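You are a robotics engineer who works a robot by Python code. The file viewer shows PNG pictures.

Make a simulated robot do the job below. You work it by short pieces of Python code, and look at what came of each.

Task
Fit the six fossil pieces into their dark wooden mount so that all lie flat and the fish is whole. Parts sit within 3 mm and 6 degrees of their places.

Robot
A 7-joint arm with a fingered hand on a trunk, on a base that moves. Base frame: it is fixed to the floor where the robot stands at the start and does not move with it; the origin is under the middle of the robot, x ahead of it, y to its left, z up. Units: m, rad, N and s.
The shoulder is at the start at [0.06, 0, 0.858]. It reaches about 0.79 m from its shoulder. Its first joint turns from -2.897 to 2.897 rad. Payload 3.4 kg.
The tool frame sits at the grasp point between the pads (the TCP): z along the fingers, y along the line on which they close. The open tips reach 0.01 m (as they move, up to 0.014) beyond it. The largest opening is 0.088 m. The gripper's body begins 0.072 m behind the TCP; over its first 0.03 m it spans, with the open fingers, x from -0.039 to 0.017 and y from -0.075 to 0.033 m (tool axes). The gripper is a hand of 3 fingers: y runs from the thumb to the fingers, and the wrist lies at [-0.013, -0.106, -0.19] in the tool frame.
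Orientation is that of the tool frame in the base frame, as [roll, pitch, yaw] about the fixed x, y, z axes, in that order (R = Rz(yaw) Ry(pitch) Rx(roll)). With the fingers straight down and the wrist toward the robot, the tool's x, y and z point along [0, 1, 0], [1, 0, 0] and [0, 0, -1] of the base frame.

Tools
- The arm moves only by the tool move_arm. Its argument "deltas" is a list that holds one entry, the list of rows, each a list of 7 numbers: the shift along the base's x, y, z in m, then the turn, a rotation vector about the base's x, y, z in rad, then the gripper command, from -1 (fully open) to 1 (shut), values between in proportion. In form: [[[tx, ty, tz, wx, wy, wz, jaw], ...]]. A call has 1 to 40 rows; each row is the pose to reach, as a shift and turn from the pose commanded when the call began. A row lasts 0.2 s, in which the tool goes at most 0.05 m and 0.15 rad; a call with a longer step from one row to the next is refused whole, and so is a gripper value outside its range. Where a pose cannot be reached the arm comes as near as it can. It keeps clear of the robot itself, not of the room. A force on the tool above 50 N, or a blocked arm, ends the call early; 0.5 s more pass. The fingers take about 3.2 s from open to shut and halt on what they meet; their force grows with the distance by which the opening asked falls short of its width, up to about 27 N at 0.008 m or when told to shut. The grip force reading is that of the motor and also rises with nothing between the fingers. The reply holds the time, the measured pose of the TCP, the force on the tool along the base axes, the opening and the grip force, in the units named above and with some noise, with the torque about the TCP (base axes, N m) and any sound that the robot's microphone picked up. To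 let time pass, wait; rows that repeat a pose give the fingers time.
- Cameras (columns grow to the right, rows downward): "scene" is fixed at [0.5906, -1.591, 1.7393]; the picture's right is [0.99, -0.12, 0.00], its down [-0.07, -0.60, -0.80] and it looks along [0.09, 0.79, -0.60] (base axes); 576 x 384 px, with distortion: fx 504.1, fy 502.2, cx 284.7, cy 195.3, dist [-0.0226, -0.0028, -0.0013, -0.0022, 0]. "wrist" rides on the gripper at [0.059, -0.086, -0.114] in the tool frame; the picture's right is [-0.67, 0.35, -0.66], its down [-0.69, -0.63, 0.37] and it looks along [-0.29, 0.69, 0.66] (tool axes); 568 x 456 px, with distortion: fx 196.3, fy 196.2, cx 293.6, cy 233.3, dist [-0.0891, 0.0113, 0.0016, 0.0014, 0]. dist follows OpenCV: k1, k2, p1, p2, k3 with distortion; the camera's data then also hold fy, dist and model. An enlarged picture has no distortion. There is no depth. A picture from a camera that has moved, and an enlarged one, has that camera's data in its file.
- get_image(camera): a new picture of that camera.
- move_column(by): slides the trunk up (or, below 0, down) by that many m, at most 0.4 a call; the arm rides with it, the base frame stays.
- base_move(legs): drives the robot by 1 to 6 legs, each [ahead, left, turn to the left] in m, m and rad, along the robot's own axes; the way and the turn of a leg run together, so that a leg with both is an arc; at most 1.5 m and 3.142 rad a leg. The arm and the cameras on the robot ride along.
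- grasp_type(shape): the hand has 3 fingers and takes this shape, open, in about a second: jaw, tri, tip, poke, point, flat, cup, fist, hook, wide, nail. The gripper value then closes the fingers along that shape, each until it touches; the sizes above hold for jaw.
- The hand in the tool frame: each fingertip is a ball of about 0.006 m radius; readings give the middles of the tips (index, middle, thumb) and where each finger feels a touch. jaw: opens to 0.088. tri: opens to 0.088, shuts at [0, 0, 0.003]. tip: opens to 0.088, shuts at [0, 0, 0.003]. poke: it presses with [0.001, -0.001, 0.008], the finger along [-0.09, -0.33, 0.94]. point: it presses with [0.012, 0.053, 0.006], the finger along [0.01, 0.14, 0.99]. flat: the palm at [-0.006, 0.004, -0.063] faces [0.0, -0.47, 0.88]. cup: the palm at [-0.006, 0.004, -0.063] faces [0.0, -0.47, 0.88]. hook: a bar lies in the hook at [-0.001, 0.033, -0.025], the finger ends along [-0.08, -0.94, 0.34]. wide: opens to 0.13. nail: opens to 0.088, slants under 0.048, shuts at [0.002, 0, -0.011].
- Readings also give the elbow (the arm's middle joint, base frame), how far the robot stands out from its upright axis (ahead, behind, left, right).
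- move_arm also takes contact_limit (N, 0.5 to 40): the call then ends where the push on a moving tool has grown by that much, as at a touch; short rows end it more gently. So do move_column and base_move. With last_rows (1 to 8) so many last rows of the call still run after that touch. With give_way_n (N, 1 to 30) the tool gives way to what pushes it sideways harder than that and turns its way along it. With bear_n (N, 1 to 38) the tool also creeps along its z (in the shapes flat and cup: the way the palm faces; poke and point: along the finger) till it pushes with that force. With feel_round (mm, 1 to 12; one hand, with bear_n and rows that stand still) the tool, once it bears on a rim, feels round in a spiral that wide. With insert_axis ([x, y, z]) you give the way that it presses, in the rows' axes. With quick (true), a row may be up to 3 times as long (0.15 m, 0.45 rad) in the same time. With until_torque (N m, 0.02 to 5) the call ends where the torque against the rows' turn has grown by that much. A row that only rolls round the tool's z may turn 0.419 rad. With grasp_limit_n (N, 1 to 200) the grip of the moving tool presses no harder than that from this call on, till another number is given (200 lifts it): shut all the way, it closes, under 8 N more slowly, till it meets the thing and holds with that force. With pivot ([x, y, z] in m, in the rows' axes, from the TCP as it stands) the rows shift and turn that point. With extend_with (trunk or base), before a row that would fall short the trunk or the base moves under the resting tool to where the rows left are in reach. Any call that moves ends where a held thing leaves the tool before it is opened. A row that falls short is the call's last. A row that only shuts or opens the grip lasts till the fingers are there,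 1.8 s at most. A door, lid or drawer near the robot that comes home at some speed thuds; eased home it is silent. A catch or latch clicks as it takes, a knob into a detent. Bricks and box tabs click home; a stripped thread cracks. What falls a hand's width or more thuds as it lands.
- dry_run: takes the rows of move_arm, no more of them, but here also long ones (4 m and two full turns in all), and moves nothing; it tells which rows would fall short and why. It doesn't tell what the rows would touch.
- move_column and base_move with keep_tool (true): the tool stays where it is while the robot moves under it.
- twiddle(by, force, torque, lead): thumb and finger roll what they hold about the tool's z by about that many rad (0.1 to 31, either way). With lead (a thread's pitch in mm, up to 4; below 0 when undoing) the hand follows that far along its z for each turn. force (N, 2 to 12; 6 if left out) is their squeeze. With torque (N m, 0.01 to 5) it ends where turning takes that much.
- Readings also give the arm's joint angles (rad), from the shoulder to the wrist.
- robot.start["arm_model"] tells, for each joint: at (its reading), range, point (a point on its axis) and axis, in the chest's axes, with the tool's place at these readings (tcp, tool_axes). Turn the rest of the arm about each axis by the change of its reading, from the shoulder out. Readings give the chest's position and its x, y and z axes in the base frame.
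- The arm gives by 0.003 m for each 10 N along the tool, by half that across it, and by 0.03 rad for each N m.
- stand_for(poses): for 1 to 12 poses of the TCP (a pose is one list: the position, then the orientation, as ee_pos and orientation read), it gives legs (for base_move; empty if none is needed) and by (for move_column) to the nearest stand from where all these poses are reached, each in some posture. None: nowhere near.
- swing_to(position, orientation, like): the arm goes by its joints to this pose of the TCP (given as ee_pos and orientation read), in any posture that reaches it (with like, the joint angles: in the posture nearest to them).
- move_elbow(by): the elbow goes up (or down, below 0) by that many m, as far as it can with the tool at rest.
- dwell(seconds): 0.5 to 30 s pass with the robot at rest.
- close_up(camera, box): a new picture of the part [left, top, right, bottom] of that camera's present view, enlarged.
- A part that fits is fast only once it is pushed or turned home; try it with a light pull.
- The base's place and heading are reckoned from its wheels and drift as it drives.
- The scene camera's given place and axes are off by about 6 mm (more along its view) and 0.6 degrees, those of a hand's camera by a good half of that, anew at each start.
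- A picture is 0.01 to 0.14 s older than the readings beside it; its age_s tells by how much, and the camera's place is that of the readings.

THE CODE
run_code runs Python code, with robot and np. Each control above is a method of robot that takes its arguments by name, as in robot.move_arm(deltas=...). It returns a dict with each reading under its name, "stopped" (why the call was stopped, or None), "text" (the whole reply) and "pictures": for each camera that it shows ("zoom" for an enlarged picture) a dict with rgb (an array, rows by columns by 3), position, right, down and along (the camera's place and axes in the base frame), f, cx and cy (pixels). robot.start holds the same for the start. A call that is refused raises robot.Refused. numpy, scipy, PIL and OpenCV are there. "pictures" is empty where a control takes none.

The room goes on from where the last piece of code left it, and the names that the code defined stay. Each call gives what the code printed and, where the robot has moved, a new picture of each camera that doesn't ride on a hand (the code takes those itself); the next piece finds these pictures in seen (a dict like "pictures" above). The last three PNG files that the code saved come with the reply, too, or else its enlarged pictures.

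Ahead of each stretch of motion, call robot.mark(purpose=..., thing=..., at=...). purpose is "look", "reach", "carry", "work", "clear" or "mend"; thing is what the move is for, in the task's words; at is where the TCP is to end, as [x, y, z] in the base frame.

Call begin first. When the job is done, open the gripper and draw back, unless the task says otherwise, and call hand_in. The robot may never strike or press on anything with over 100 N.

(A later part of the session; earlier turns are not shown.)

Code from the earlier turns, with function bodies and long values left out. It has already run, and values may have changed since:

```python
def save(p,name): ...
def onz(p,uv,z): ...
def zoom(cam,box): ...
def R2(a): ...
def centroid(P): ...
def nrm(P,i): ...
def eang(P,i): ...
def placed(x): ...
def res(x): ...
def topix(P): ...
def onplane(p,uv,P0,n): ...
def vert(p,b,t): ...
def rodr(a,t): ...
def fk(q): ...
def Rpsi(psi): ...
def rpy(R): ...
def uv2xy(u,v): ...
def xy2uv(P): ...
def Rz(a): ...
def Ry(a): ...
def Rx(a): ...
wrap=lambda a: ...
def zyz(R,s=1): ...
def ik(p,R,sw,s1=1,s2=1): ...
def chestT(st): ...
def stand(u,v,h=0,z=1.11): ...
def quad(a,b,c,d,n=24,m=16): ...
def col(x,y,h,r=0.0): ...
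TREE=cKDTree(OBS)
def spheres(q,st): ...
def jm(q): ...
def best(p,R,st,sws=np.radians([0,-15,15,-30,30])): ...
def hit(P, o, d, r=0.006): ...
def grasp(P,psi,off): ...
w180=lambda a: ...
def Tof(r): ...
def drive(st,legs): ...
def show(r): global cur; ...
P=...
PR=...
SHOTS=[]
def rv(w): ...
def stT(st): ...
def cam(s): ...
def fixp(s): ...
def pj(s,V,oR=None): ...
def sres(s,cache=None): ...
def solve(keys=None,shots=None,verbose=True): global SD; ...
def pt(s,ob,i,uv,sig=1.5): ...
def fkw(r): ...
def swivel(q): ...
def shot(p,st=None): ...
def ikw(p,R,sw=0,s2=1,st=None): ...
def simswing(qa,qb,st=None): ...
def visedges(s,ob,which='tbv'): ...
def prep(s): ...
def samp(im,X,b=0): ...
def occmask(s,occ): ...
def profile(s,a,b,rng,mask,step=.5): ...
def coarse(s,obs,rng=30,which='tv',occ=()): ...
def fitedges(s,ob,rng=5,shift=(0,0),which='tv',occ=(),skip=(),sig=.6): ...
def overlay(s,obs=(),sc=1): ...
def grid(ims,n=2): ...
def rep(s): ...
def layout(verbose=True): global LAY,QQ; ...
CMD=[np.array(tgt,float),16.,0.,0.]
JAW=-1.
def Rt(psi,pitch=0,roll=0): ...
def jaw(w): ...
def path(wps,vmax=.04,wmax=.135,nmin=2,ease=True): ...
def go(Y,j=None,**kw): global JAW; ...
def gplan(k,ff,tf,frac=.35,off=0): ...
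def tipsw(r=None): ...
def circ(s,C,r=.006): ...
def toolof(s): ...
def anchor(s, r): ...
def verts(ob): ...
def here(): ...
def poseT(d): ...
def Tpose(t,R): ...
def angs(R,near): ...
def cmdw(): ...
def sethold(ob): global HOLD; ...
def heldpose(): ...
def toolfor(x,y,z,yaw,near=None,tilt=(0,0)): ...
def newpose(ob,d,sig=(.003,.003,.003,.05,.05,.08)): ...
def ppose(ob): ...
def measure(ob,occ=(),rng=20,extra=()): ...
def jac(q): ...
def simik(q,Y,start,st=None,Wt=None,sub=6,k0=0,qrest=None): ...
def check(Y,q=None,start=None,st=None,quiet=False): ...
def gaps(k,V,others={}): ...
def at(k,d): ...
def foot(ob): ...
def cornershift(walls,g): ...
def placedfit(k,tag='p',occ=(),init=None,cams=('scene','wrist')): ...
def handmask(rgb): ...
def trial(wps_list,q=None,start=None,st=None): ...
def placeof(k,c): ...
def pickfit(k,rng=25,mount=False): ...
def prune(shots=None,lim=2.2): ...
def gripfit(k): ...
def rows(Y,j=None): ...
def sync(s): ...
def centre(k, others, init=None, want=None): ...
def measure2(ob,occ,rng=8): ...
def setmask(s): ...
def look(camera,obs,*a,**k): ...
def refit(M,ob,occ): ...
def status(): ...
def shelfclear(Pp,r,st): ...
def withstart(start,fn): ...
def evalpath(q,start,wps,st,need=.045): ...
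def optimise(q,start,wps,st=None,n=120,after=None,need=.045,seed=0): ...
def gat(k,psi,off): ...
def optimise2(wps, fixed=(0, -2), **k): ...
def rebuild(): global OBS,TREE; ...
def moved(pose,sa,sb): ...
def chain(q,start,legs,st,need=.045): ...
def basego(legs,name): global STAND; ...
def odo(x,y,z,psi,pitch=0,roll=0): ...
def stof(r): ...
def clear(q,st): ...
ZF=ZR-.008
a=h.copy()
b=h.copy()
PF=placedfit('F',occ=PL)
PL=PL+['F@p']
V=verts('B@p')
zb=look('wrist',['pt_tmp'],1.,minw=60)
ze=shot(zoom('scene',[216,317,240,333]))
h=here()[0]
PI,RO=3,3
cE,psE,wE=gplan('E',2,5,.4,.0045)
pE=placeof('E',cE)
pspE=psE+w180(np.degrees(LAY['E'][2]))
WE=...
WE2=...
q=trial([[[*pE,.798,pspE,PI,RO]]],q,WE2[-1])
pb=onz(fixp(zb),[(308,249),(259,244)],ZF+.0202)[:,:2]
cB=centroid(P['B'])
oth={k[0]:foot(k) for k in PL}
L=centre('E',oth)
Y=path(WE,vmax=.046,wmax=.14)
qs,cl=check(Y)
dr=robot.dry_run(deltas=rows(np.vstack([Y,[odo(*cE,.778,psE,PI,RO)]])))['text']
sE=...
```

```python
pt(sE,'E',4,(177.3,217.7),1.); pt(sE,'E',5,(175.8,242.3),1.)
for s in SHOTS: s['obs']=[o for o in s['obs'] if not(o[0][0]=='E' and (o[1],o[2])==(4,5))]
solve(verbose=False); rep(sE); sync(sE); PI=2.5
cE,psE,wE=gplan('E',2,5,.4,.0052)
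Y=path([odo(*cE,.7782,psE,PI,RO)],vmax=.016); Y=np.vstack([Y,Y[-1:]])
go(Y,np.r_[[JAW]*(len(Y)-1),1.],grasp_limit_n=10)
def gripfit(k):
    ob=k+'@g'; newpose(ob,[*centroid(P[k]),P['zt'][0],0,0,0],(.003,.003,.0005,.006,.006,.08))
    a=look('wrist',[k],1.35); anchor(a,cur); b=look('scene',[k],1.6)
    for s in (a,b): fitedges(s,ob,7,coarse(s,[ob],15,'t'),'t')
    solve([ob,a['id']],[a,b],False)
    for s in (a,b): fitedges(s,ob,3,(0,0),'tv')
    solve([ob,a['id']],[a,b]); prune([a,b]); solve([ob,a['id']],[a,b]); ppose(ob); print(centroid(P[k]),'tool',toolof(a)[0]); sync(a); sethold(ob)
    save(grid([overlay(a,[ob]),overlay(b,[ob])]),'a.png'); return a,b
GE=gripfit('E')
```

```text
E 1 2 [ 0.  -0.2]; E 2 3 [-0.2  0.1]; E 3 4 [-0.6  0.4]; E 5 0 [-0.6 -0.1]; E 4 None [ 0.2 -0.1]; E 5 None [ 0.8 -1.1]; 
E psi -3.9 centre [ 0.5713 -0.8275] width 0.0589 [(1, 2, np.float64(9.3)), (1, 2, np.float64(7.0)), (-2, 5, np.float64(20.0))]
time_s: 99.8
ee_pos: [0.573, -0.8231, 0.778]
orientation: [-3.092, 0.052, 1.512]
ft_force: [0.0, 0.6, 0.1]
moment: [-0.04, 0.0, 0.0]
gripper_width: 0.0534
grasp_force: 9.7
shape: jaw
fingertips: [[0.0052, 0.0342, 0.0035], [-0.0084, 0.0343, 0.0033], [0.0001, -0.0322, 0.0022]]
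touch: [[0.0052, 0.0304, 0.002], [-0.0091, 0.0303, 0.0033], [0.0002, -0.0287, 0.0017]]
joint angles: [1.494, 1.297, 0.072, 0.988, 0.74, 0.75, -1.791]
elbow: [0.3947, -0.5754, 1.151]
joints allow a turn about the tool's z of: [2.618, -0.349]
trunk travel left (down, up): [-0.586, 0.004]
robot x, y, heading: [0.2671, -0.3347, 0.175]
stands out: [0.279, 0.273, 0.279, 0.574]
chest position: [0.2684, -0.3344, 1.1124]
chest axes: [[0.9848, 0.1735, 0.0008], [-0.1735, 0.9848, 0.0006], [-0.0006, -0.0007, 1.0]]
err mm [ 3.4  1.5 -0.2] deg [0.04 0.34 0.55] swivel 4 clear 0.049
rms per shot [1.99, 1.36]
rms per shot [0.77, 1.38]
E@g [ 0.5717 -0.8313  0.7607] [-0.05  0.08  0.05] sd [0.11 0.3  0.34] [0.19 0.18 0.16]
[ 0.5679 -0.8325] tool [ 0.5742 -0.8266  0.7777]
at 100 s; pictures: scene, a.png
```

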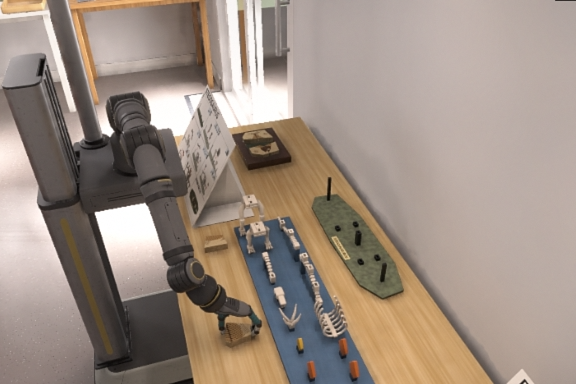

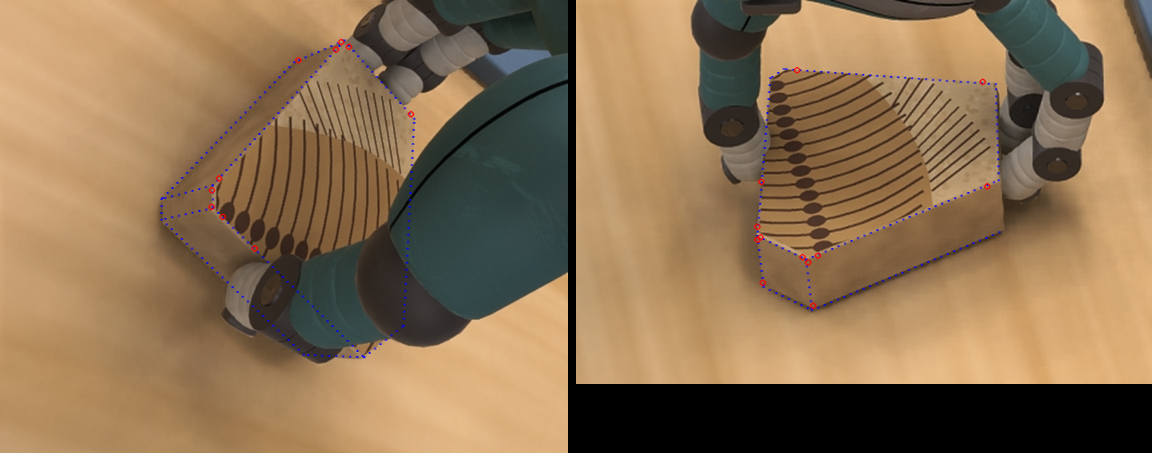

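```python
layout(False); oth={k[0]:foot(k) for k in PL}; L=LAY['E']; print(gaps('E',at('E',L),oth))
dv=lambda a:np.array([np.cos(np.radians(a)),np.sin(np.radians(a))])
TILT=np.radians(6)*dv(119+90)
e=toolfor(*(L[:2]-.0015*dv(119)),ZF+.029,L[2],5,tilt=TILT); print(np.round(e,4)); CARRY=True; h=here()[0]
low=toolfor(*L[:2],ZF+.003,L[2],5)
W0_=WE2.copy(); W0_[0,:2]=h[:2]; W0_[0,3:]=h[3:]; W0_[-2]=[e[0]+.02,e[1],.88,*e[3:]]; W0_[-1]=e
W,q=optimise2(W0_,after=lambda q,y:chain(q,y,[[low]],stof(cur),.03),need=.05,n=200)
Y=path(W,vmax=.045,wmax=.14); qs,cl=check(Y); print(np.round(Y[::2,:4],3)); print(np.round(qs[:,4:].T,2)); dr=robot.dry_run(deltas=rows(np.vstack([Y,[low]])))['text']; print(dr); trial([[low]],qs[-1],e)
Pp,r=spheres(qs[-1],stof(cur)); print(np.round((TREE.query(Pp)[0]-r)*1e3))
```

```text
[('wall3', [0.42, 0.57]), ('F', [0.89, 0.89]), ('D', [1.14, 0.99]), ('A', [1.2, 0.72]), ('B', [-0.22, 0.04])]
[ 0.7238  0.0101  0.8246  4.9961 -0.0024  8.4389]
cost 2.47 rows 25 minclear 0.031 jm 0.31 swivel -2..26 end 26 [-0.3   1.03  0.53  1.55 -1.59  0.87  1.81]
27 rows; swivel [4, 4, 3, 3, 1, 0, 0, -1, 0, 0, 0, -1, -2, -3, -3, -2, 1, 6, 10, 14, 18, 21, 24, 25, 26, 26, 26]
 clear [47, 53, 74, 98, 119, 141, 163, 165, 159, 140, 122, 91, 66, 56, 63, 75, 88, 101, 115, 128, 129, 127, 111, 84, 58, 41, 31] jm 0.31 minq4 1.05 maxdq 0.23 end [-0.3   1.03  0.52  1.55 -1.59  0.87  1.81] tcp clear 0.093
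[[  0.573  -0.823   0.795  -4.217]
 [  0.58   -0.799   0.868  -7.746]
 [  0.595  -0.753   0.939 -14.588]
 [  0.614  -0.695   0.998 -21.961]
 [  0.637  -0.619   1.033 -25.214]
 [  0.661  -0.537   1.047 -24.851]
 [  0.685  -0.454   1.046 -22.258]
 [  0.708  -0.372   1.037 -18.262]
 [  0.73   -0.289   1.023 -13.703]
 [  0.749  -0.207   1.005  -9.057]
 [  0.763  -0.126   0.98   -4.294]
 [  0.762  -0.051   0.938   0.505]
 [  0.741  -0.001   0.872   4.188]
 [  0.724   0.01    0.825   4.996]]
[[ 0.75  0.75  0.77  0.78  0.78  0.75  0.68  0.58  0.45  0.3   0.16  0.04 -0.07 -0.18 -0.31 -0.47 -0.65 -0.83 -0.97 -1.08 -1.17 -1.24 -1.33 -1.41 -1.49 -1.56
  -1.59]
 [ 0.74  0.73  0.69  0.65  0.61  0.57  0.53  0.5   0.47  0.45  0.43  0.43  0.43  0.43  0.44  0.46  0.5   0.56  0.63  0.7   0.76  0.81  0.84  0.86  0.87  0.87
   0.87]
 [-1.78 -1.76 -1.7  -1.63 -1.53 -1.38 -1.21 -1.01 -0.79 -0.55 -0.33 -0.12  0.07  0.27  0.47  0.69  0.91  1.11  1.25  1.35  1.41  1.47  1.52  1.6   1.68  1.76
   1.81]]
every row is in reach
fingertips at the last pose, as now bent (base frame): [[0.756, 0.018, 0.795], [0.758, 0.004, 0.795], [0.69, 0.007, 0.799]]
3 rows; swivel [26, 26, 27]
 clear [30, 30, 30] jm 0.99 minq4 1.55 maxdq 0.06 end [-0.26  1.07  0.51  1.56 -1.65  0.75  1.89] tcp clear 0.148
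[153. 140. 146. 104.  90.  76.  64.  52.  43.  35.  31.  31.  35.  37. 108. 117. 194. 179. 142. 111.  86.  96.]
at 100 s; pictures: scene
```

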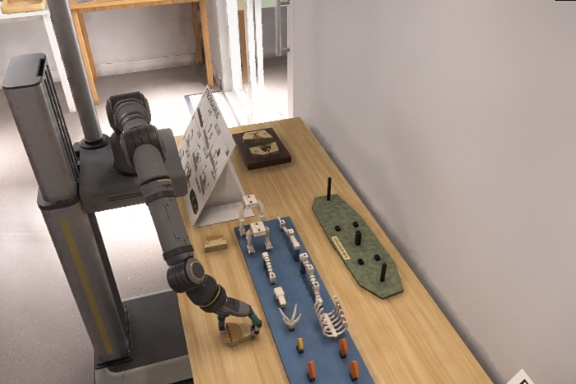

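```python
robot.mark(purpose='carry',thing='fossil piece with the back fin',at=[float(x) for x in low[:3]]); go(Y)
ME=measure2('E@h',PL,16)
for s in ME: rep(s)
print(np.round((verts('E@h')[6:,2]-ZF-.0202)*1e3,1))
save(zoom('scene',[170,50,300,170]),'b.png')
```

```text
time_s: 106.5
ee_pos: [0.7232, 0.0118, 0.826]
orientation: [-3.141, 0.149, 1.663]
ft_force: [0.2, 0.0, -1.8]
moment: [0.03, 0.03, 0.0]
gripper_width: 0.0545
grasp_force: 10.2
shape: jaw
fingertips: [[0.0055, 0.0338, 0.0037], [-0.009, 0.0336, 0.0035], [0.0013, -0.0334, 0.002]]
touch: [[0.0056, 0.0308, 0.0038], [-0.0091, 0.0295, 0.0038], [0.0006, -0.0292, 0.002]]
joint angles: [-0.316, 1.007, 0.497, 1.555, -1.566, 0.846, 1.803]
elbow: [0.5257, -0.196, 1.2297]
joints allow a turn about the tool's z of: [1.222, -0.698]
trunk travel left (down, up): [-0.586, 0.004]
robot x, y, heading: [0.2671, -0.3347, 0.175]
stands out: [0.566, 0.273, 0.366, 0.28]
chest position: [0.2696, -0.3334, 1.1125]
chest axes: [[0.9848, 0.1735, 0.0], [-0.1735, 0.9848, -0.001], [-0.0002, 0.001, 1.0]]
err mm [-0.6  1.7  1.4] deg [-0.1   0.03  0.28] swivel 24 clear 0.032
shift [-3. -1.]
shift [-9. -4.]
rms per shot [1.08, 0.97, 1.26]
E@h [0.7209 0.0027 0.8094] [-5.17 -2.14  8.58] sd [0.09 0.11 0.09] [0.19 0.16 0.1 ]
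expected [0.7229 0.0009 0.8081] [-5.25 -2.91  9.22]
[('wall3', [1.76, 1.53]), ('F', [2.3, 1.69]), ('D', [1.16, 0.88]), ('A', [1.18, 0.19]), ('B', [-1.23, -1.04])]
O 1 2 [-0.1 -0.2]; O 2 3 [0.2 0.3]; E@h 0 6 [-0.2  0.1]; E@h 2 3 [ 0.7 -0.5]; E@h 3 4 [0.5 2.3]; E@h 9 10 [0.5 0.2]; E@h 3 9 [-1.2  0.3]; E@h 4 5 [-1.6 -1.2]; E@h 10 11 [-0.7 -0. ]; E@h 4 10 [0.5 0.9]; E@h 5 0 [-0.4  0.1]; E@h 11 6 [0.6 0.7]; E@h 5 11 [-1.2 -0.6]; A@p 1 2 [0.8 1.6]; A@p 2 3 [-0.4  0.1]; A@p 3 0 [-0.3  0.3]; B@p 3 4 [ 0.6 -0.5]; B@p 4 5 [ 0.7 -0.6]; B@p 5 0 [0. 1.]; D@p 0 1 [-0.4  0.4]; D@p 5 0 [0.  0.1]; F@p 1 2 [ 0.6 -0.2]; F@p 2 3 [0.5 0.5]; 
O 0 1 [-0.3 -0.7]; O 1 2 [-0.4 -0.4]; O 2 3 [0.  0.1]; O 3 0 [-0.6 -0.3]; A@p 1 2 [-0.9 -0.7]; A@p 3 0 [0.2 0.6]; B@p 1 2 [0.7 0.7]; B@p 3 4 [ 0.3 -0.4]; B@p 5 0 [-0.1  0.3]; D@p 0 1 [-0.2 -0.5]; D@p 2 3 [ 1.5 -0. ]; D@p 4 5 [0.3 0. ]; D@p 5 0 [-0.  -0.2]; F@p 1 2 [1.9 1.7]; 

E@h 0 1 [-0.5 -1.1]; E@h 6 7 [0.2 0.3]; E@h 1 2 [ 2.  -0.2]; E@h 7 8 [1.9 0.9]; E@h 1 7 [0.9 0.3]; E@h 2 3 [-0.8 -1.2]; E@h 2 8 [-0.7 -0.8]; E@h 3 4 [ 0.7 -0.5]; 
[11.5 12.6 12.1  9.3  6.9  7. ]
at 107 s; pictures: scene, a.png, b.png
```

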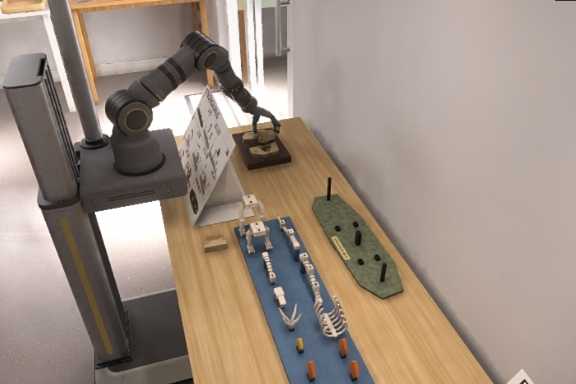

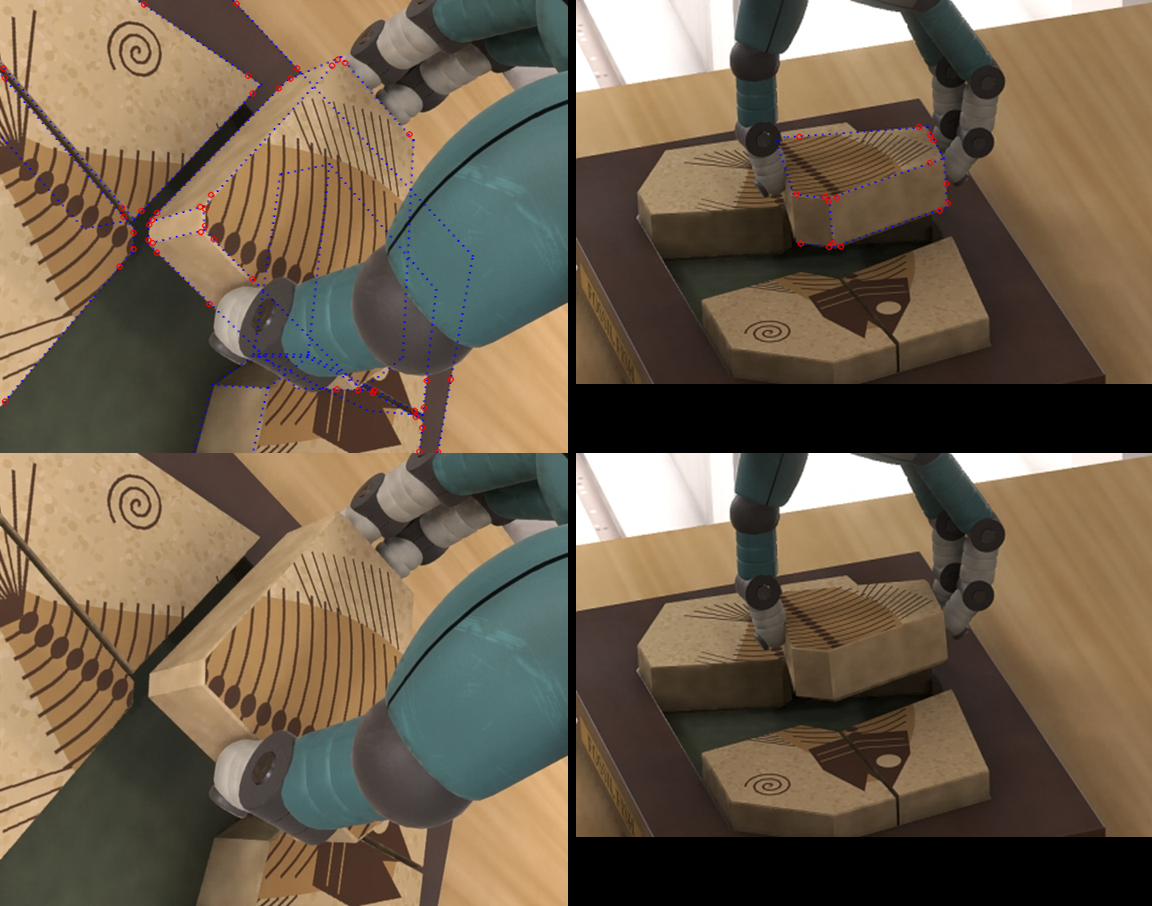

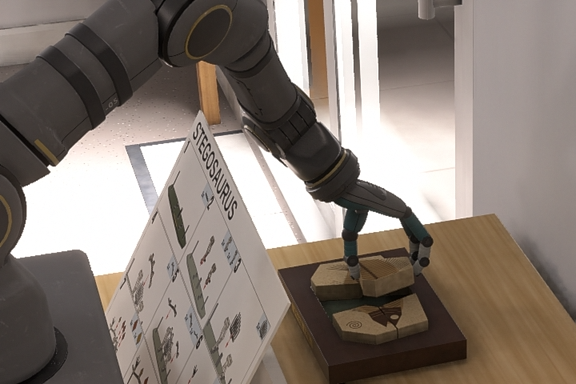

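```python
solve(verbose=False); layout(False); ZR=P['zt'][0]+P['hm'][0]; ZF=ZR-.008; ZP=ZF+P['hp'][0]; ppose('E@h'); sync(ME[0]); sethold('E@h'); status()
oth={k[0]:foot(k) for k in PL}; L=LAY['E']; print(gaps('E',at('E',L),oth)); T_=P['E@h'][3:5]
Y=np.array([toolfor(*(L[:2]+s_*dv(127)),z,L[2],tilt=T_) for s_,z in [(-.0006,ZP+.008),(-.0016,ZP+.0055),(-.0016,ZP+.003),(-.0016,ZP+.0012),(-.0014,ZP+.0001),(-.0006,ZP),(.0001,ZP),(.0007,ZP)]]); check(Y)
go(Y,contact_limit=2.5); ME2=measure2('E@i',PL,8); print(np.round((verts('E@i')[6:,2]-ZP)*1e3,1))
for s in ME2: rep(s)
```

```text
E@h [0.7209 0.0026 0.8095] [-5.15 -2.24  8.43] sd [0.19 0.2  0.28] [0.2  0.18 0.18]
A off mm [ 0.27 -0.11] deg 0.12 [('wall5', [0.7, 0.64]), ('wall4', [0.14, 0.23]), ('B', [1.38, 1.33])]
B off mm [-0.18 -1.11] deg -0.08 [('wall0', [-0.03, 0.11]), ('wall6', [0.42, 0.77]), ('wall5', [1.66, 1.48]), ('A', [1.33, 1.38])]
D off mm [ 0.01 -0.14] deg -0.09 [('wall2', [0.32, 0.07]), ('wall1', [0.63, 0.34]), ('wall0', [0.29, 0.51]), ('F', [1.24, 0.53])]
F off mm [-0.25  0.04] deg 0.35 [('wall3', [0.58, 0.96]), ('wall2', [0.53, 0.6]), ('D', [0.53, 1.24])]
[('wall3', [0.32, 0.85]), ('F', [0.87, 0.76]), ('D', [1.21, 1.04]), ('A', [1.14, 0.74]), ('B', [-0.19, 0.23])]
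8 rows; swivel [24, 24, 24, 24, 24, 24, 24, 24]
 clear [30, 30, 29, 28, 28, 28, 27, 27] jm 1.01 minq4 1.54 maxdq 0.01 end [-0.33  1.04  0.48  1.54 -1.59  0.84  1.83] tcp clear 0.152
time_s: 108.4
ee_pos: [0.7236, 0.0098, 0.8151]
orientation: [-3.141, 0.152, 1.672]
ft_force: [0.1, -0.2, -1.0]
moment: [0.0, 0.03, 0.0]
gripper_width: 0.0548
grasp_force: 9.3
shape: jaw
fingertips: [[0.0055, 0.0338, 0.0037], [-0.0082, 0.0348, 0.0046], [-0.0005, -0.0333, 0.0016]]
touch: [[0.0048, 0.0294, 0.0041], [-0.0084, 0.03, 0.0045], [-0.0005, -0.0293, 0.0022]]
joint angles: [-0.323, 1.031, 0.482, 1.55, -1.59, 0.831, 1.82]
elbow: [0.5305, -0.1957, 1.2195]
joints allow a turn about the tool's z of: [1.047, -0.698]
trunk travel left (down, up): [-0.586, 0.004]
robot x, y, heading: [0.2671, -0.3347, 0.175]
stands out: [0.566, 0.273, 0.364, 0.28]
chest position: [0.2696, -0.3334, 1.1125]
chest axes: [[0.9848, 0.1735, 0.0], [-0.1735, 0.9848, -0.0011], [-0.0002, 0.0011, 1.0]]
err mm [ 0.2 -1.9 -0.3] deg [-0.24 -0.06  0.05] swivel 24 clear 0.028
shift [-8. -5.]
shift [1. 5.]
rms per shot [1.17, 0.82, 1.57]
E@i [0.7224 0.0053 0.7959] [-4.55 -1.95 10.14] sd [0.11 0.15 0.1 ] [0.24 0.2  0.13]
expected [0.7217 0.0027 0.7995] [-5.15 -2.24  9.18]
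[('wall3', [-0.44, 0.58]), ('F', [3.13, 3.88]), ('D', [3.99, 4.09]), ('A', [-2.45, -1.84]), ('B', [-2.24, -1.75])]
[-2.3 -1.3 -1.8 -4.3 -6.4 -6.2]
O 1 2 [-0.1 -0.1]; O 2 3 [0.1 0.2]; E@i 1 2 [ 0.3 -0.1]; E@i 3 4 [0.5 0.3]; E@i 4 5 [1.5 1.5]; E@i 5 0 [-1.3 -1.9]; E@i 11 6 [ 0.1 -0.9]; E@i 5 11 [-0.4 -1.7]; A@p 1 2 [0.8 1.4]; A@p 3 0 [-0.3  0.1]; B@p 3 4 [ 0.4 -0.4]; B@p 5 0 [-0.1  0.9]; D@p 0 1 [-0.4  0.4]; D@p 5 0 [-0.  0.]; F@p 1 2 [-0.5  0.6]; F@p 2 3 [0.3 0.4]; 
O 0 1 [-0.4 -0.5]; O 1 2 [-0.4 -0.4]; O 2 3 [-0.   0.1]; O 3 0 [-0.7 -0.2]; M 0 1 [ 0.6 -0.2]; A@p 1 2 [-0.9 -0.8]; A@p 3 0 [0.2 0.5]; B@p 1 2 [0.2 0.8]; B@p 3 4 [ 0.1 -0.3]; B@p 5 0 [-0.1  0.1]; D@p 0 1 [-0.4 -0.1]; D@p 4 5 [0.3 0. ]; D@p 5 0 [-0.1 -0.1]; F@p 1 2 [1.8 1.7]; 

E@i 0 1 [1.9 1. ]; E@i 6 7 [-0.6 -0.9]; E@i 0 6 [ 1.1 -0.1]; E@i 1 2 [ 1.  -0.6]; E@i 7 8 [-0.6 -0.9]; E@i 1 7 [0.9 0.1]; E@i 2 8 [-1.  -1.2]; E@i 3 4 [-0.6  2.1];
at 108 s; pictures: scene, a.png
```

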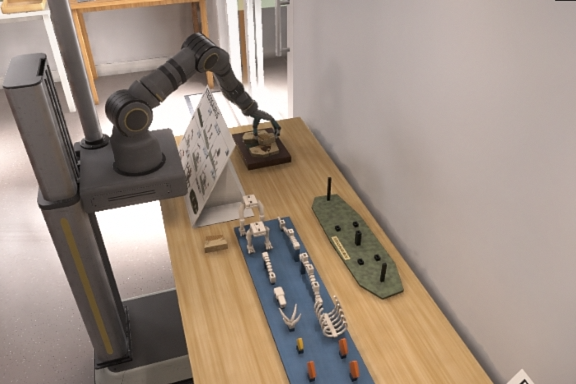

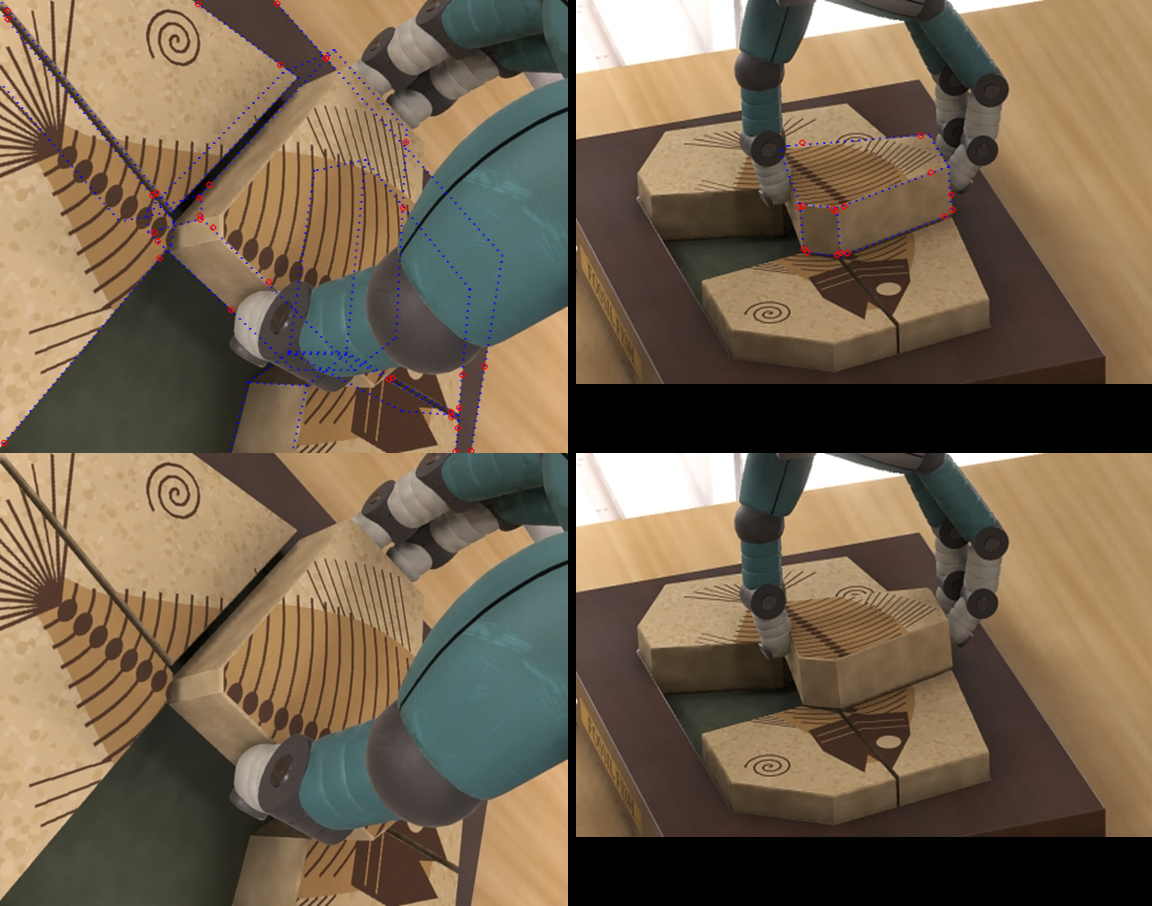

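```python
def measure3(ob,prev,ps,occ,M=None,free=()):
    exp=heldpose(); newpose(ob,exp)
    if M is None:
        a=look('wrist',[ob],1.35); b=look('wrist',['O'],1.05); c=look('scene',['O',ob],1.08); d=look('scene',[ob],1.3); anchor(a,cur); M=(a,b,c,d)
    a,b,c,d=M
    for s in M: s['obs']=[]
    sh=coarse(b,['O',*occ],10,'t',[ob]); fitedges(b,'O',4,sh,'t',[ob,*occ])
    for o in occ: fitedges(b,o,2.5,sh,'t',[ob])
    solve([a['id']],[b],False)
    for it in range(2):
        o0,R0=cam(ps); o1,R1=cam(a); t,R=poseT(P[prev]); newpose(ob,Tpose(o1+R1@R0.T@(t-o0),R1@R0.T@R),(.0005,.0005,.0005,.008,.008,.008))
        for s in (a,b):
            fitedges(s,'O',2,(0,0),'t',[ob,*occ]); fitedges(s,'M',2,(0,0),'t',[ob,*occ])
            for o in occ: fitedges(s,o,2,(0,0),'t',[ob])
        for s in (a,d): fitedges(s,ob,2,(0,0),'t')
        solve([ob,a['id'],*free],M,False); prune(M); solve([ob,a['id'],*free],M,it==1)
    ppose(ob); print('in-hand carry-over',np.round(PR[ob][0][:3],4),'expected',np.round(exp[:3],4),np.round(w180(np.degrees(exp[3:])),2))
    print(gaps(ob[0],foot(ob),{o[0]:foot(o) for o in occ})); V=verts(ob); print('corner heights over neighbours',np.round((V[len(V)//2:,2]-ZP)*1e3,1))
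    save(grid([overlay(a,[ob]),overlay(d,[ob]),a['p']['rgb'],d['p']['rgb']]),'a.png'); return M
ME2=measure3('E@i','E@h',ME[0],PL,ME2)
for s in ME2: rep(s)
P['pt_tmp']=verts('B@p')[4]; zb=look('wrist',['pt_tmp'],1.,minw=60); del P['pt_tmp']; save(grid([zb['p']['rgb'],overlay(zb,['B@p','A@p','E@i'])]),'b.png')
```

```text
rms per shot [0.8, 0.8, 1.42]
E@i [0.7216 0.0006 0.799 ] [-5.27 -1.99  9.51] sd [0.19 0.16 0.13] [0.24 0.22 0.2 ]
in-hand carry-over [0.7219 0.0009 0.7987] expected [0.7217 0.0027 0.7995] [-5.15 -2.24  9.18]
[('wall3', [1.02, 1.69]), ('F', [-0.26, -0.1]), ('D', [-0.46, -0.51]), ('A', [2.62, 2.64]), ('B', [0.81, 1.24])]
corner heights over neighbours [ 1.1  2.2  1.4 -1.5 -3.7 -3.5]
O 1 2 [-0.1 -0.1]; O 2 3 [0.  0.1]; A@p 1 2 [0.6 1.4]; A@p 3 0 [-0.3  0.2]; B@p 3 4 [ 0.3 -0.5]; B@p 5 0 [-0.   0.9]; D@p 0 1 [-0.2  0.6]; D@p 5 0 [0. 0.]; F@p 1 2 [-0.6  0.3]; F@p 2 3 [0.4 0.4]; E@i 2 3 [ 0.8 -0.4]; E@i 3 4 [ 0.1 -0.2]; E@i 5 0 [ 0.6 -0.4]; 
O 0 1 [-0.4 -0.5]; O 1 2 [-0.3 -0.4]; O 2 3 [-0.1  0.1]; O 3 0 [-0.6 -0.1]; M 0 1 [ 0.6 -0.3]; A@p 1 2 [-0.9 -0.8]; A@p 3 0 [0.2 0.5]; B@p 1 2 [0.2 0.8]; B@p 3 4 [ 0.1 -0.4]; B@p 5 0 [-0.1  0.1]; D@p 0 1 [-0.3 -0.1]; D@p 4 5 [0.3 0. ]; D@p 5 0 [-0.  -0.1]; F@p 1 2 [1.7 1.7]; 

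E@i 0 1 [ 0.8 -0.6]; E@i 3 4 [-0.7  1.2];
at 108 s; pictures: a.png, b.png
```

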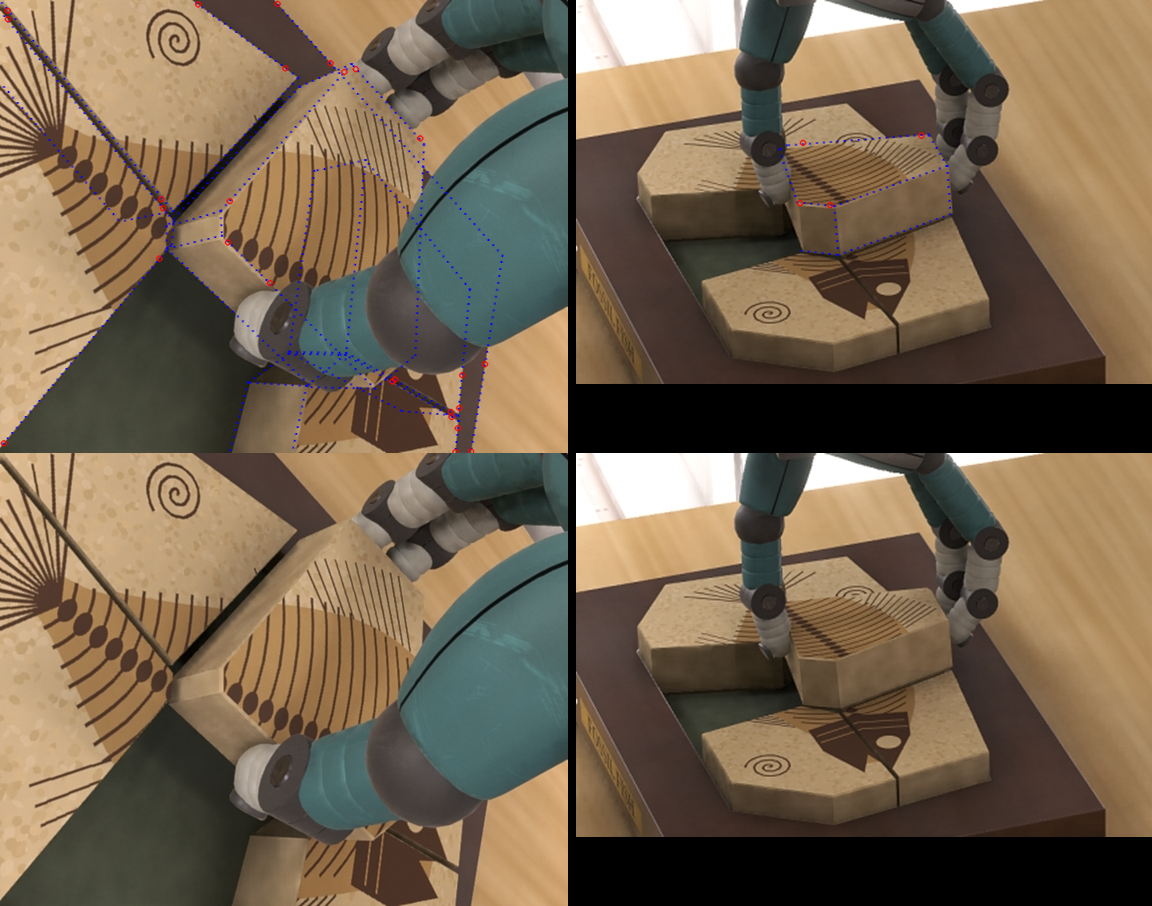

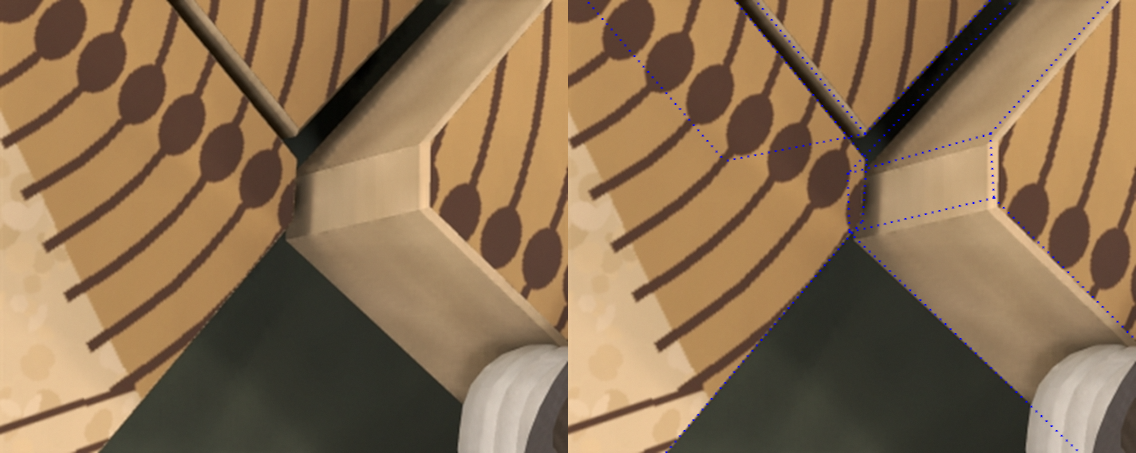

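```python
sync(ME2[0]); sethold('E@i'); d=P['E@i']; T_=d[3:5]; g=L[:2]+.0006*dv(127)
Y=np.array([toolfor(*(d[:2]+(g-d[:2])*f),z,d[5],tilt=T_*t_) for f,z,t_ in [(.4,d[2],1),(.75,d[2],1),(1,d[2],1),(1,ZP-.0015,.8),(1,ZP-.003,.55),(1,ZP-.0045,.3),(1,ZP-.006,.1),(1,ZP-.008,0),(1,ZP-.0095,0)]]); print(np.round(Y,4))
go(Y,contact_limit=3); ME3=measure3('E@j','E@i',ME2[0],PL)
for s in ME3: rep(s)
```

```text
[[0.7237 0.0107 0.8147 5.7432 0.0674 8.4617]
 [0.7237 0.0114 0.8147 5.7432 0.0674 8.4617]
 [0.7238 0.0119 0.8147 5.7432 0.0674 8.4617]
 [0.7239 0.0116 0.8138 5.7472 0.3548 7.3733]
 [0.724  0.0113 0.8124 5.7599 0.7138 6.0128]
 [0.7242 0.0109 0.811  5.7811 1.0724 4.652 ]
 [0.7243 0.0106 0.8096 5.8042 1.3589 3.5631]
 [0.7243 0.0104 0.8076 5.8178 1.502  3.0186]
 [0.7243 0.0104 0.8061 5.8178 1.502  3.0186]]
time_s: 110.5
ee_pos: [0.7249, 0.0109, 0.8072]
orientation: [-3.115, 0.055, 1.675]
ft_force: [-0.9, -0.5, 0.0]
moment: [0.0, 0.0, -0.01]
gripper_width: 0.0548
grasp_force: 9.6
shape: jaw
fingertips: [[0.0055, 0.0338, 0.0037], [-0.009, 0.0339, 0.0042], [-0.0007, -0.0329, 0.0028]]
touch: [[0.005, 0.0297, 0.0044], [-0.0094, 0.0293, 0.0038], [0.0, -0.029, 0.0025]]
joint angles: [-0.258, 1.04, 0.508, 1.581, -1.653, 0.742, 1.894]
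elbow: [0.5405, -0.2085, 1.2186]
joints allow a turn about the tool's z of: [1.222, -0.698]
trunk travel left (down, up): [-0.586, 0.004]
robot x, y, heading: [0.2671, -0.3347, 0.175]
stands out: [0.568, 0.273, 0.352, 0.28]
chest position: [0.2697, -0.3326, 1.1138]
chest axes: [[0.9848, 0.1735, 0.0], [-0.1735, 0.9848, -0.001], [-0.0002, 0.0009, 1.0]]
err mm [0.6 0.5 1.1] deg [-0.13  0.01  0.07] swivel 26 clear 0.032
rms per shot [0.75, 1.2, 1.34]
E@j [0.722  0.0032 0.7903] [ 0.67 -0.16  9.12] sd [0.18 0.22 0.15] [0.31 0.18 0.19]
in-hand carry-over [0.7218 0.0029 0.7904] expected [0.7218 0.0026 0.79  ] [0.   0.   9.51]
[('wall3', [0.33, 0.83]), ('F', [1.86, 1.7]), ('D', [2.12, 1.92]), ('A', [0.13, -0.32]), ('B', [-1.05, -0.64])]
corner heights over neighbours [-9.6 -9.6 -9.2 -8.8 -9.  -9. ]
O 1 2 [-0.1 -0.2]; O 2 3 [-0.3  0.2]; A@p 1 2 [0.1 1.1]; A@p 3 0 [-0.4  0. ]; B@p 5 0 [ 0.3 -0.5]; D@p 0 1 [-0.4  0.3]; D@p 2 3 [-0.3 -0.1]; D@p 5 0 [0.1 0.1]; F@p 1 2 [-0.5  0.5]; F@p 2 3 [0.5 0.4]; E@j 2 3 [-0.2 -0.2]; E@j 3 4 [-0.1  0.9]; E@j 4 5 [-1.8 -0.8]; E@j 5 0 [ 0.2 -0.2]; 
O 0 1 [-0.7 -0.8]; O 1 2 [-0.3 -0.4]; O 2 3 [0.  0.3]; O 3 0 [-1.1 -1.4]; A@p 0 1 [-0.1  0.3]; A@p 1 2 [-1. -1.]; A@p 3 0 [0.2 0.6]; B@p 0 1 [1.8 1.6]; B@p 1 2 [1.2 0.8]; B@p 3 4 [ 0.  -0.9]; B@p 5 0 [ 0.1 -0.1]; D@p 0 1 [-0.3  0.2]; D@p 2 3 [ 0.  -0.1]; D@p 4 5 [0.5 0.2]; D@p 5 0 [ 0.1 -0.1]; F@p 2 3 [0.1 0.2]; 

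E@j 0 1 [1.  0.2]; E@j 1 2 [ 0.1 -1.2];
at 111 s; pictures: scene, a.png
```

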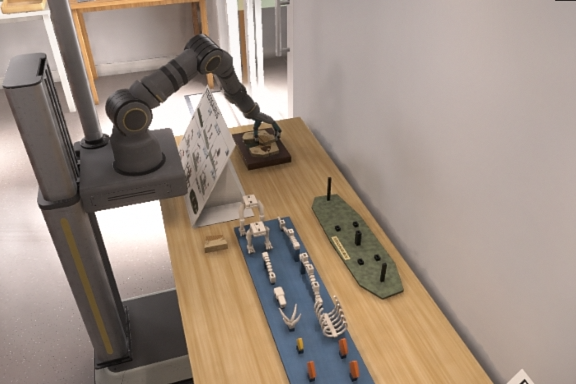

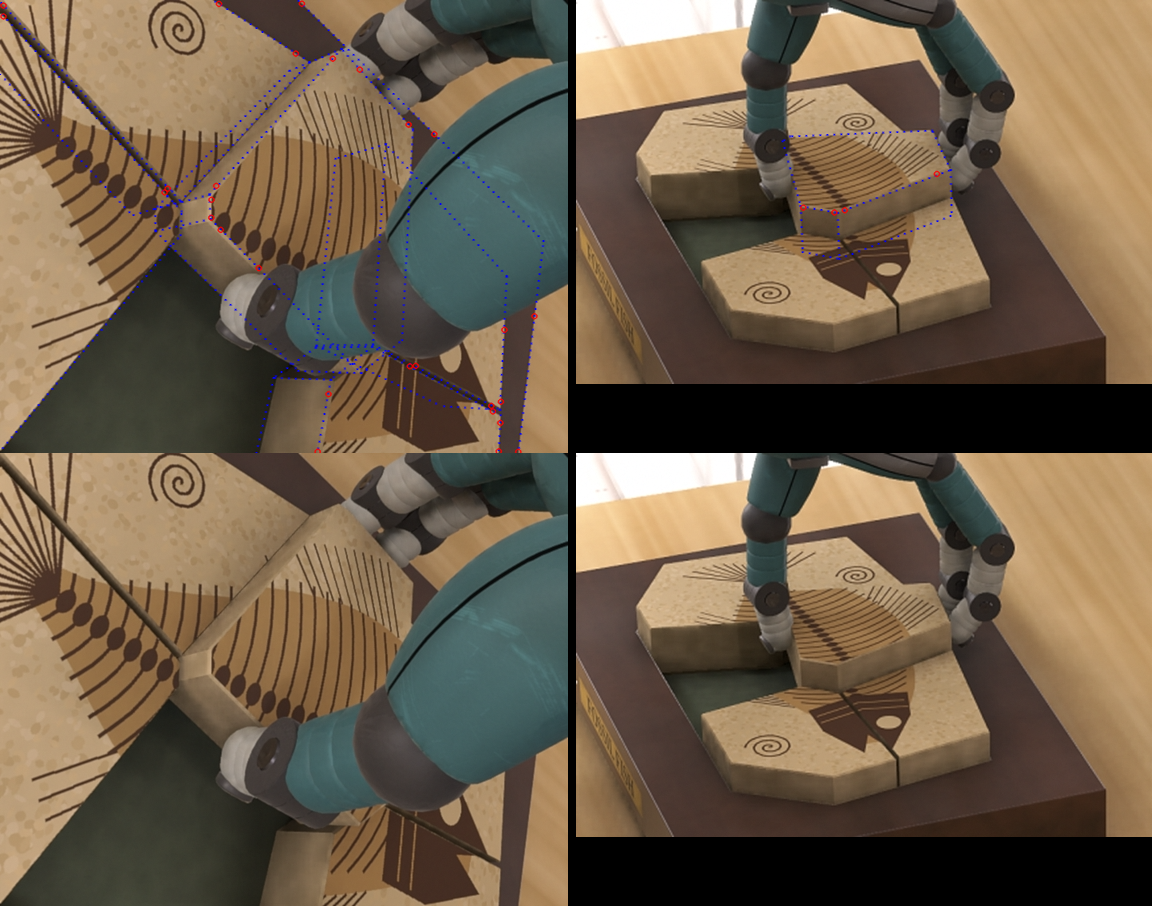

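```python
def epoch(k,tag,keep=()):
    old=k+'@'+tag; P[old]=P[k+'@p'].copy(); PR[old]=PR[k+'@p']; PR[k+'@p']=(P[old].copy(),np.array([.001,.001,.02]))
    for s in SHOTS:
        if not any(s is x for x in keep): s['obs']=[((old,)+o[1:]) if o[0]==k+'@p' else o for o in s['obs']]
epoch('A','p0',ME3); epoch('B','p0',ME3)
for s in ME3[:2]+ME3[3:]:
    for o in ('A@p','B@p'): fitedges(s,o,3.5,(0,0),'t',['E@j'])
solve(['A@p','B@p','E@j',ME3[0]['id']],ME3,False); prune(ME3); solve(['A@p','B@p','E@j',ME3[0]['id']],ME3); status(); print(gaps('E',foot('E@j'),{k[0]:foot(k) for k in PL}))
sync(ME3[0]); sethold('E@j'); d=P['E@j']
Y=np.array([toolfor(d[0]+dx,d[1]+dy,z,d[5],tilt=d[3:5]) for dx,dy,z in [(-.0004,-.0005,ZR+.0018),(-.0004,-.0005,ZR),(-.0004,-.0005,ZR-.0015),(-.0001,-.0005,ZR-.0026),(.0001,-.0005,ZR-.0035),(.0001,-.0005,ZR-.0042)]])
go(Y,contact_limit=3); ME4=measure3('E@d','E@j',ME3[0],PL); print(ZR,ZF)
```

```text
rms per shot [0.81, 0.7, 0.71]
A off mm [0.01 0.36] deg -0.08 [('wall5', [0.23, 0.07]), ('wall4', [0.31, 0.17]), ('B', [1.8, 1.08])]
B off mm [-0.48 -0.39] deg 0.43 [('wall0', [-0.17, 0.14]), ('wall6', [-0.26, 0.38]), ('wall5', [0.64, 0.86]), ('A', [1.07, 1.79])]
D off mm [ 0.01 -0.14] deg -0.09 [('wall2', [0.32, 0.07]), ('wall1', [0.63, 0.34]), ('wall0', [0.29, 0.51]), ('F', [1.24, 0.53])]
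F off mm [-0.25  0.04] deg 0.35 [('wall3', [0.58, 0.96]), ('wall2', [0.53, 0.6]), ('D', [0.53, 1.24])]
[('wall3', [0.28, 0.81]), ('F', [2.04, 1.92]), ('D', [2.33, 2.15]), ('A', [0.21, -0.01]), ('B', [-0.43, -0.05])]
time_s: 112.1
ee_pos: [0.7246, 0.01, 0.8002]
orientation: [-3.112, 0.056, 1.676]
ft_force: [0.8, -0.6, -0.1]
moment: [0.02, 0.02, 0.02]
gripper_width: 0.0548
grasp_force: 9.7
shape: jaw
fingertips: [[0.0055, 0.0338, 0.0037], [-0.009, 0.0339, 0.0042], [-0.0007, -0.0329, 0.0028]]
touch: [[0.0051, 0.0304, 0.0036], [-0.0091, 0.03, 0.0047], [0.0003, -0.0285, 0.0023]]
joint angles: [-0.265, 1.059, 0.496, 1.573, -1.67, 0.735, 1.911]
elbow: [0.5411, -0.2082, 1.2153]
joints allow a turn about the tool's z of: [1.222, -0.698]
trunk travel left (down, up): [-0.586, 0.004]
robot x, y, heading: [0.2671, -0.3347, 0.175]
stands out: [0.568, 0.273, 0.352, 0.28]
chest position: [0.2697, -0.3326, 1.1138]
chest axes: [[0.9848, 0.1735, -0.0001], [-0.1735, 0.9848, -0.0009], [-0.0001, 0.0009, 1.0]]
err mm [ 0.3 -0.5  0.7] deg [-0.21  0.17  0.12] swivel 26 clear 0.030
rms per shot [0.7, 1.17, 1.31]
E@d [0.7218 0.0034 0.7822] [ 0.97 -0.25  9.22] sd [0.17 0.19 0.14] [0.3  0.19 0.19]
in-hand carry-over [0.7218 0.0029 0.7823] expected [0.7221 0.0029 0.783 ] [ 0.58 -0.29  9.17]
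[('wall3', [0.47, 1.03]), ('F', [2.06, 1.98]), ('D', [2.17, 2.01]), ('A', [0.27, 0.09]), ('B', [-0.5, -0.12])]
corner heights over neighbours [-17.8 -17.9 -17.3 -16.8 -17.  -17. ]
0.7871739448309191 0.7791739448309191
at 112 s; pictures: scene, a.png
```

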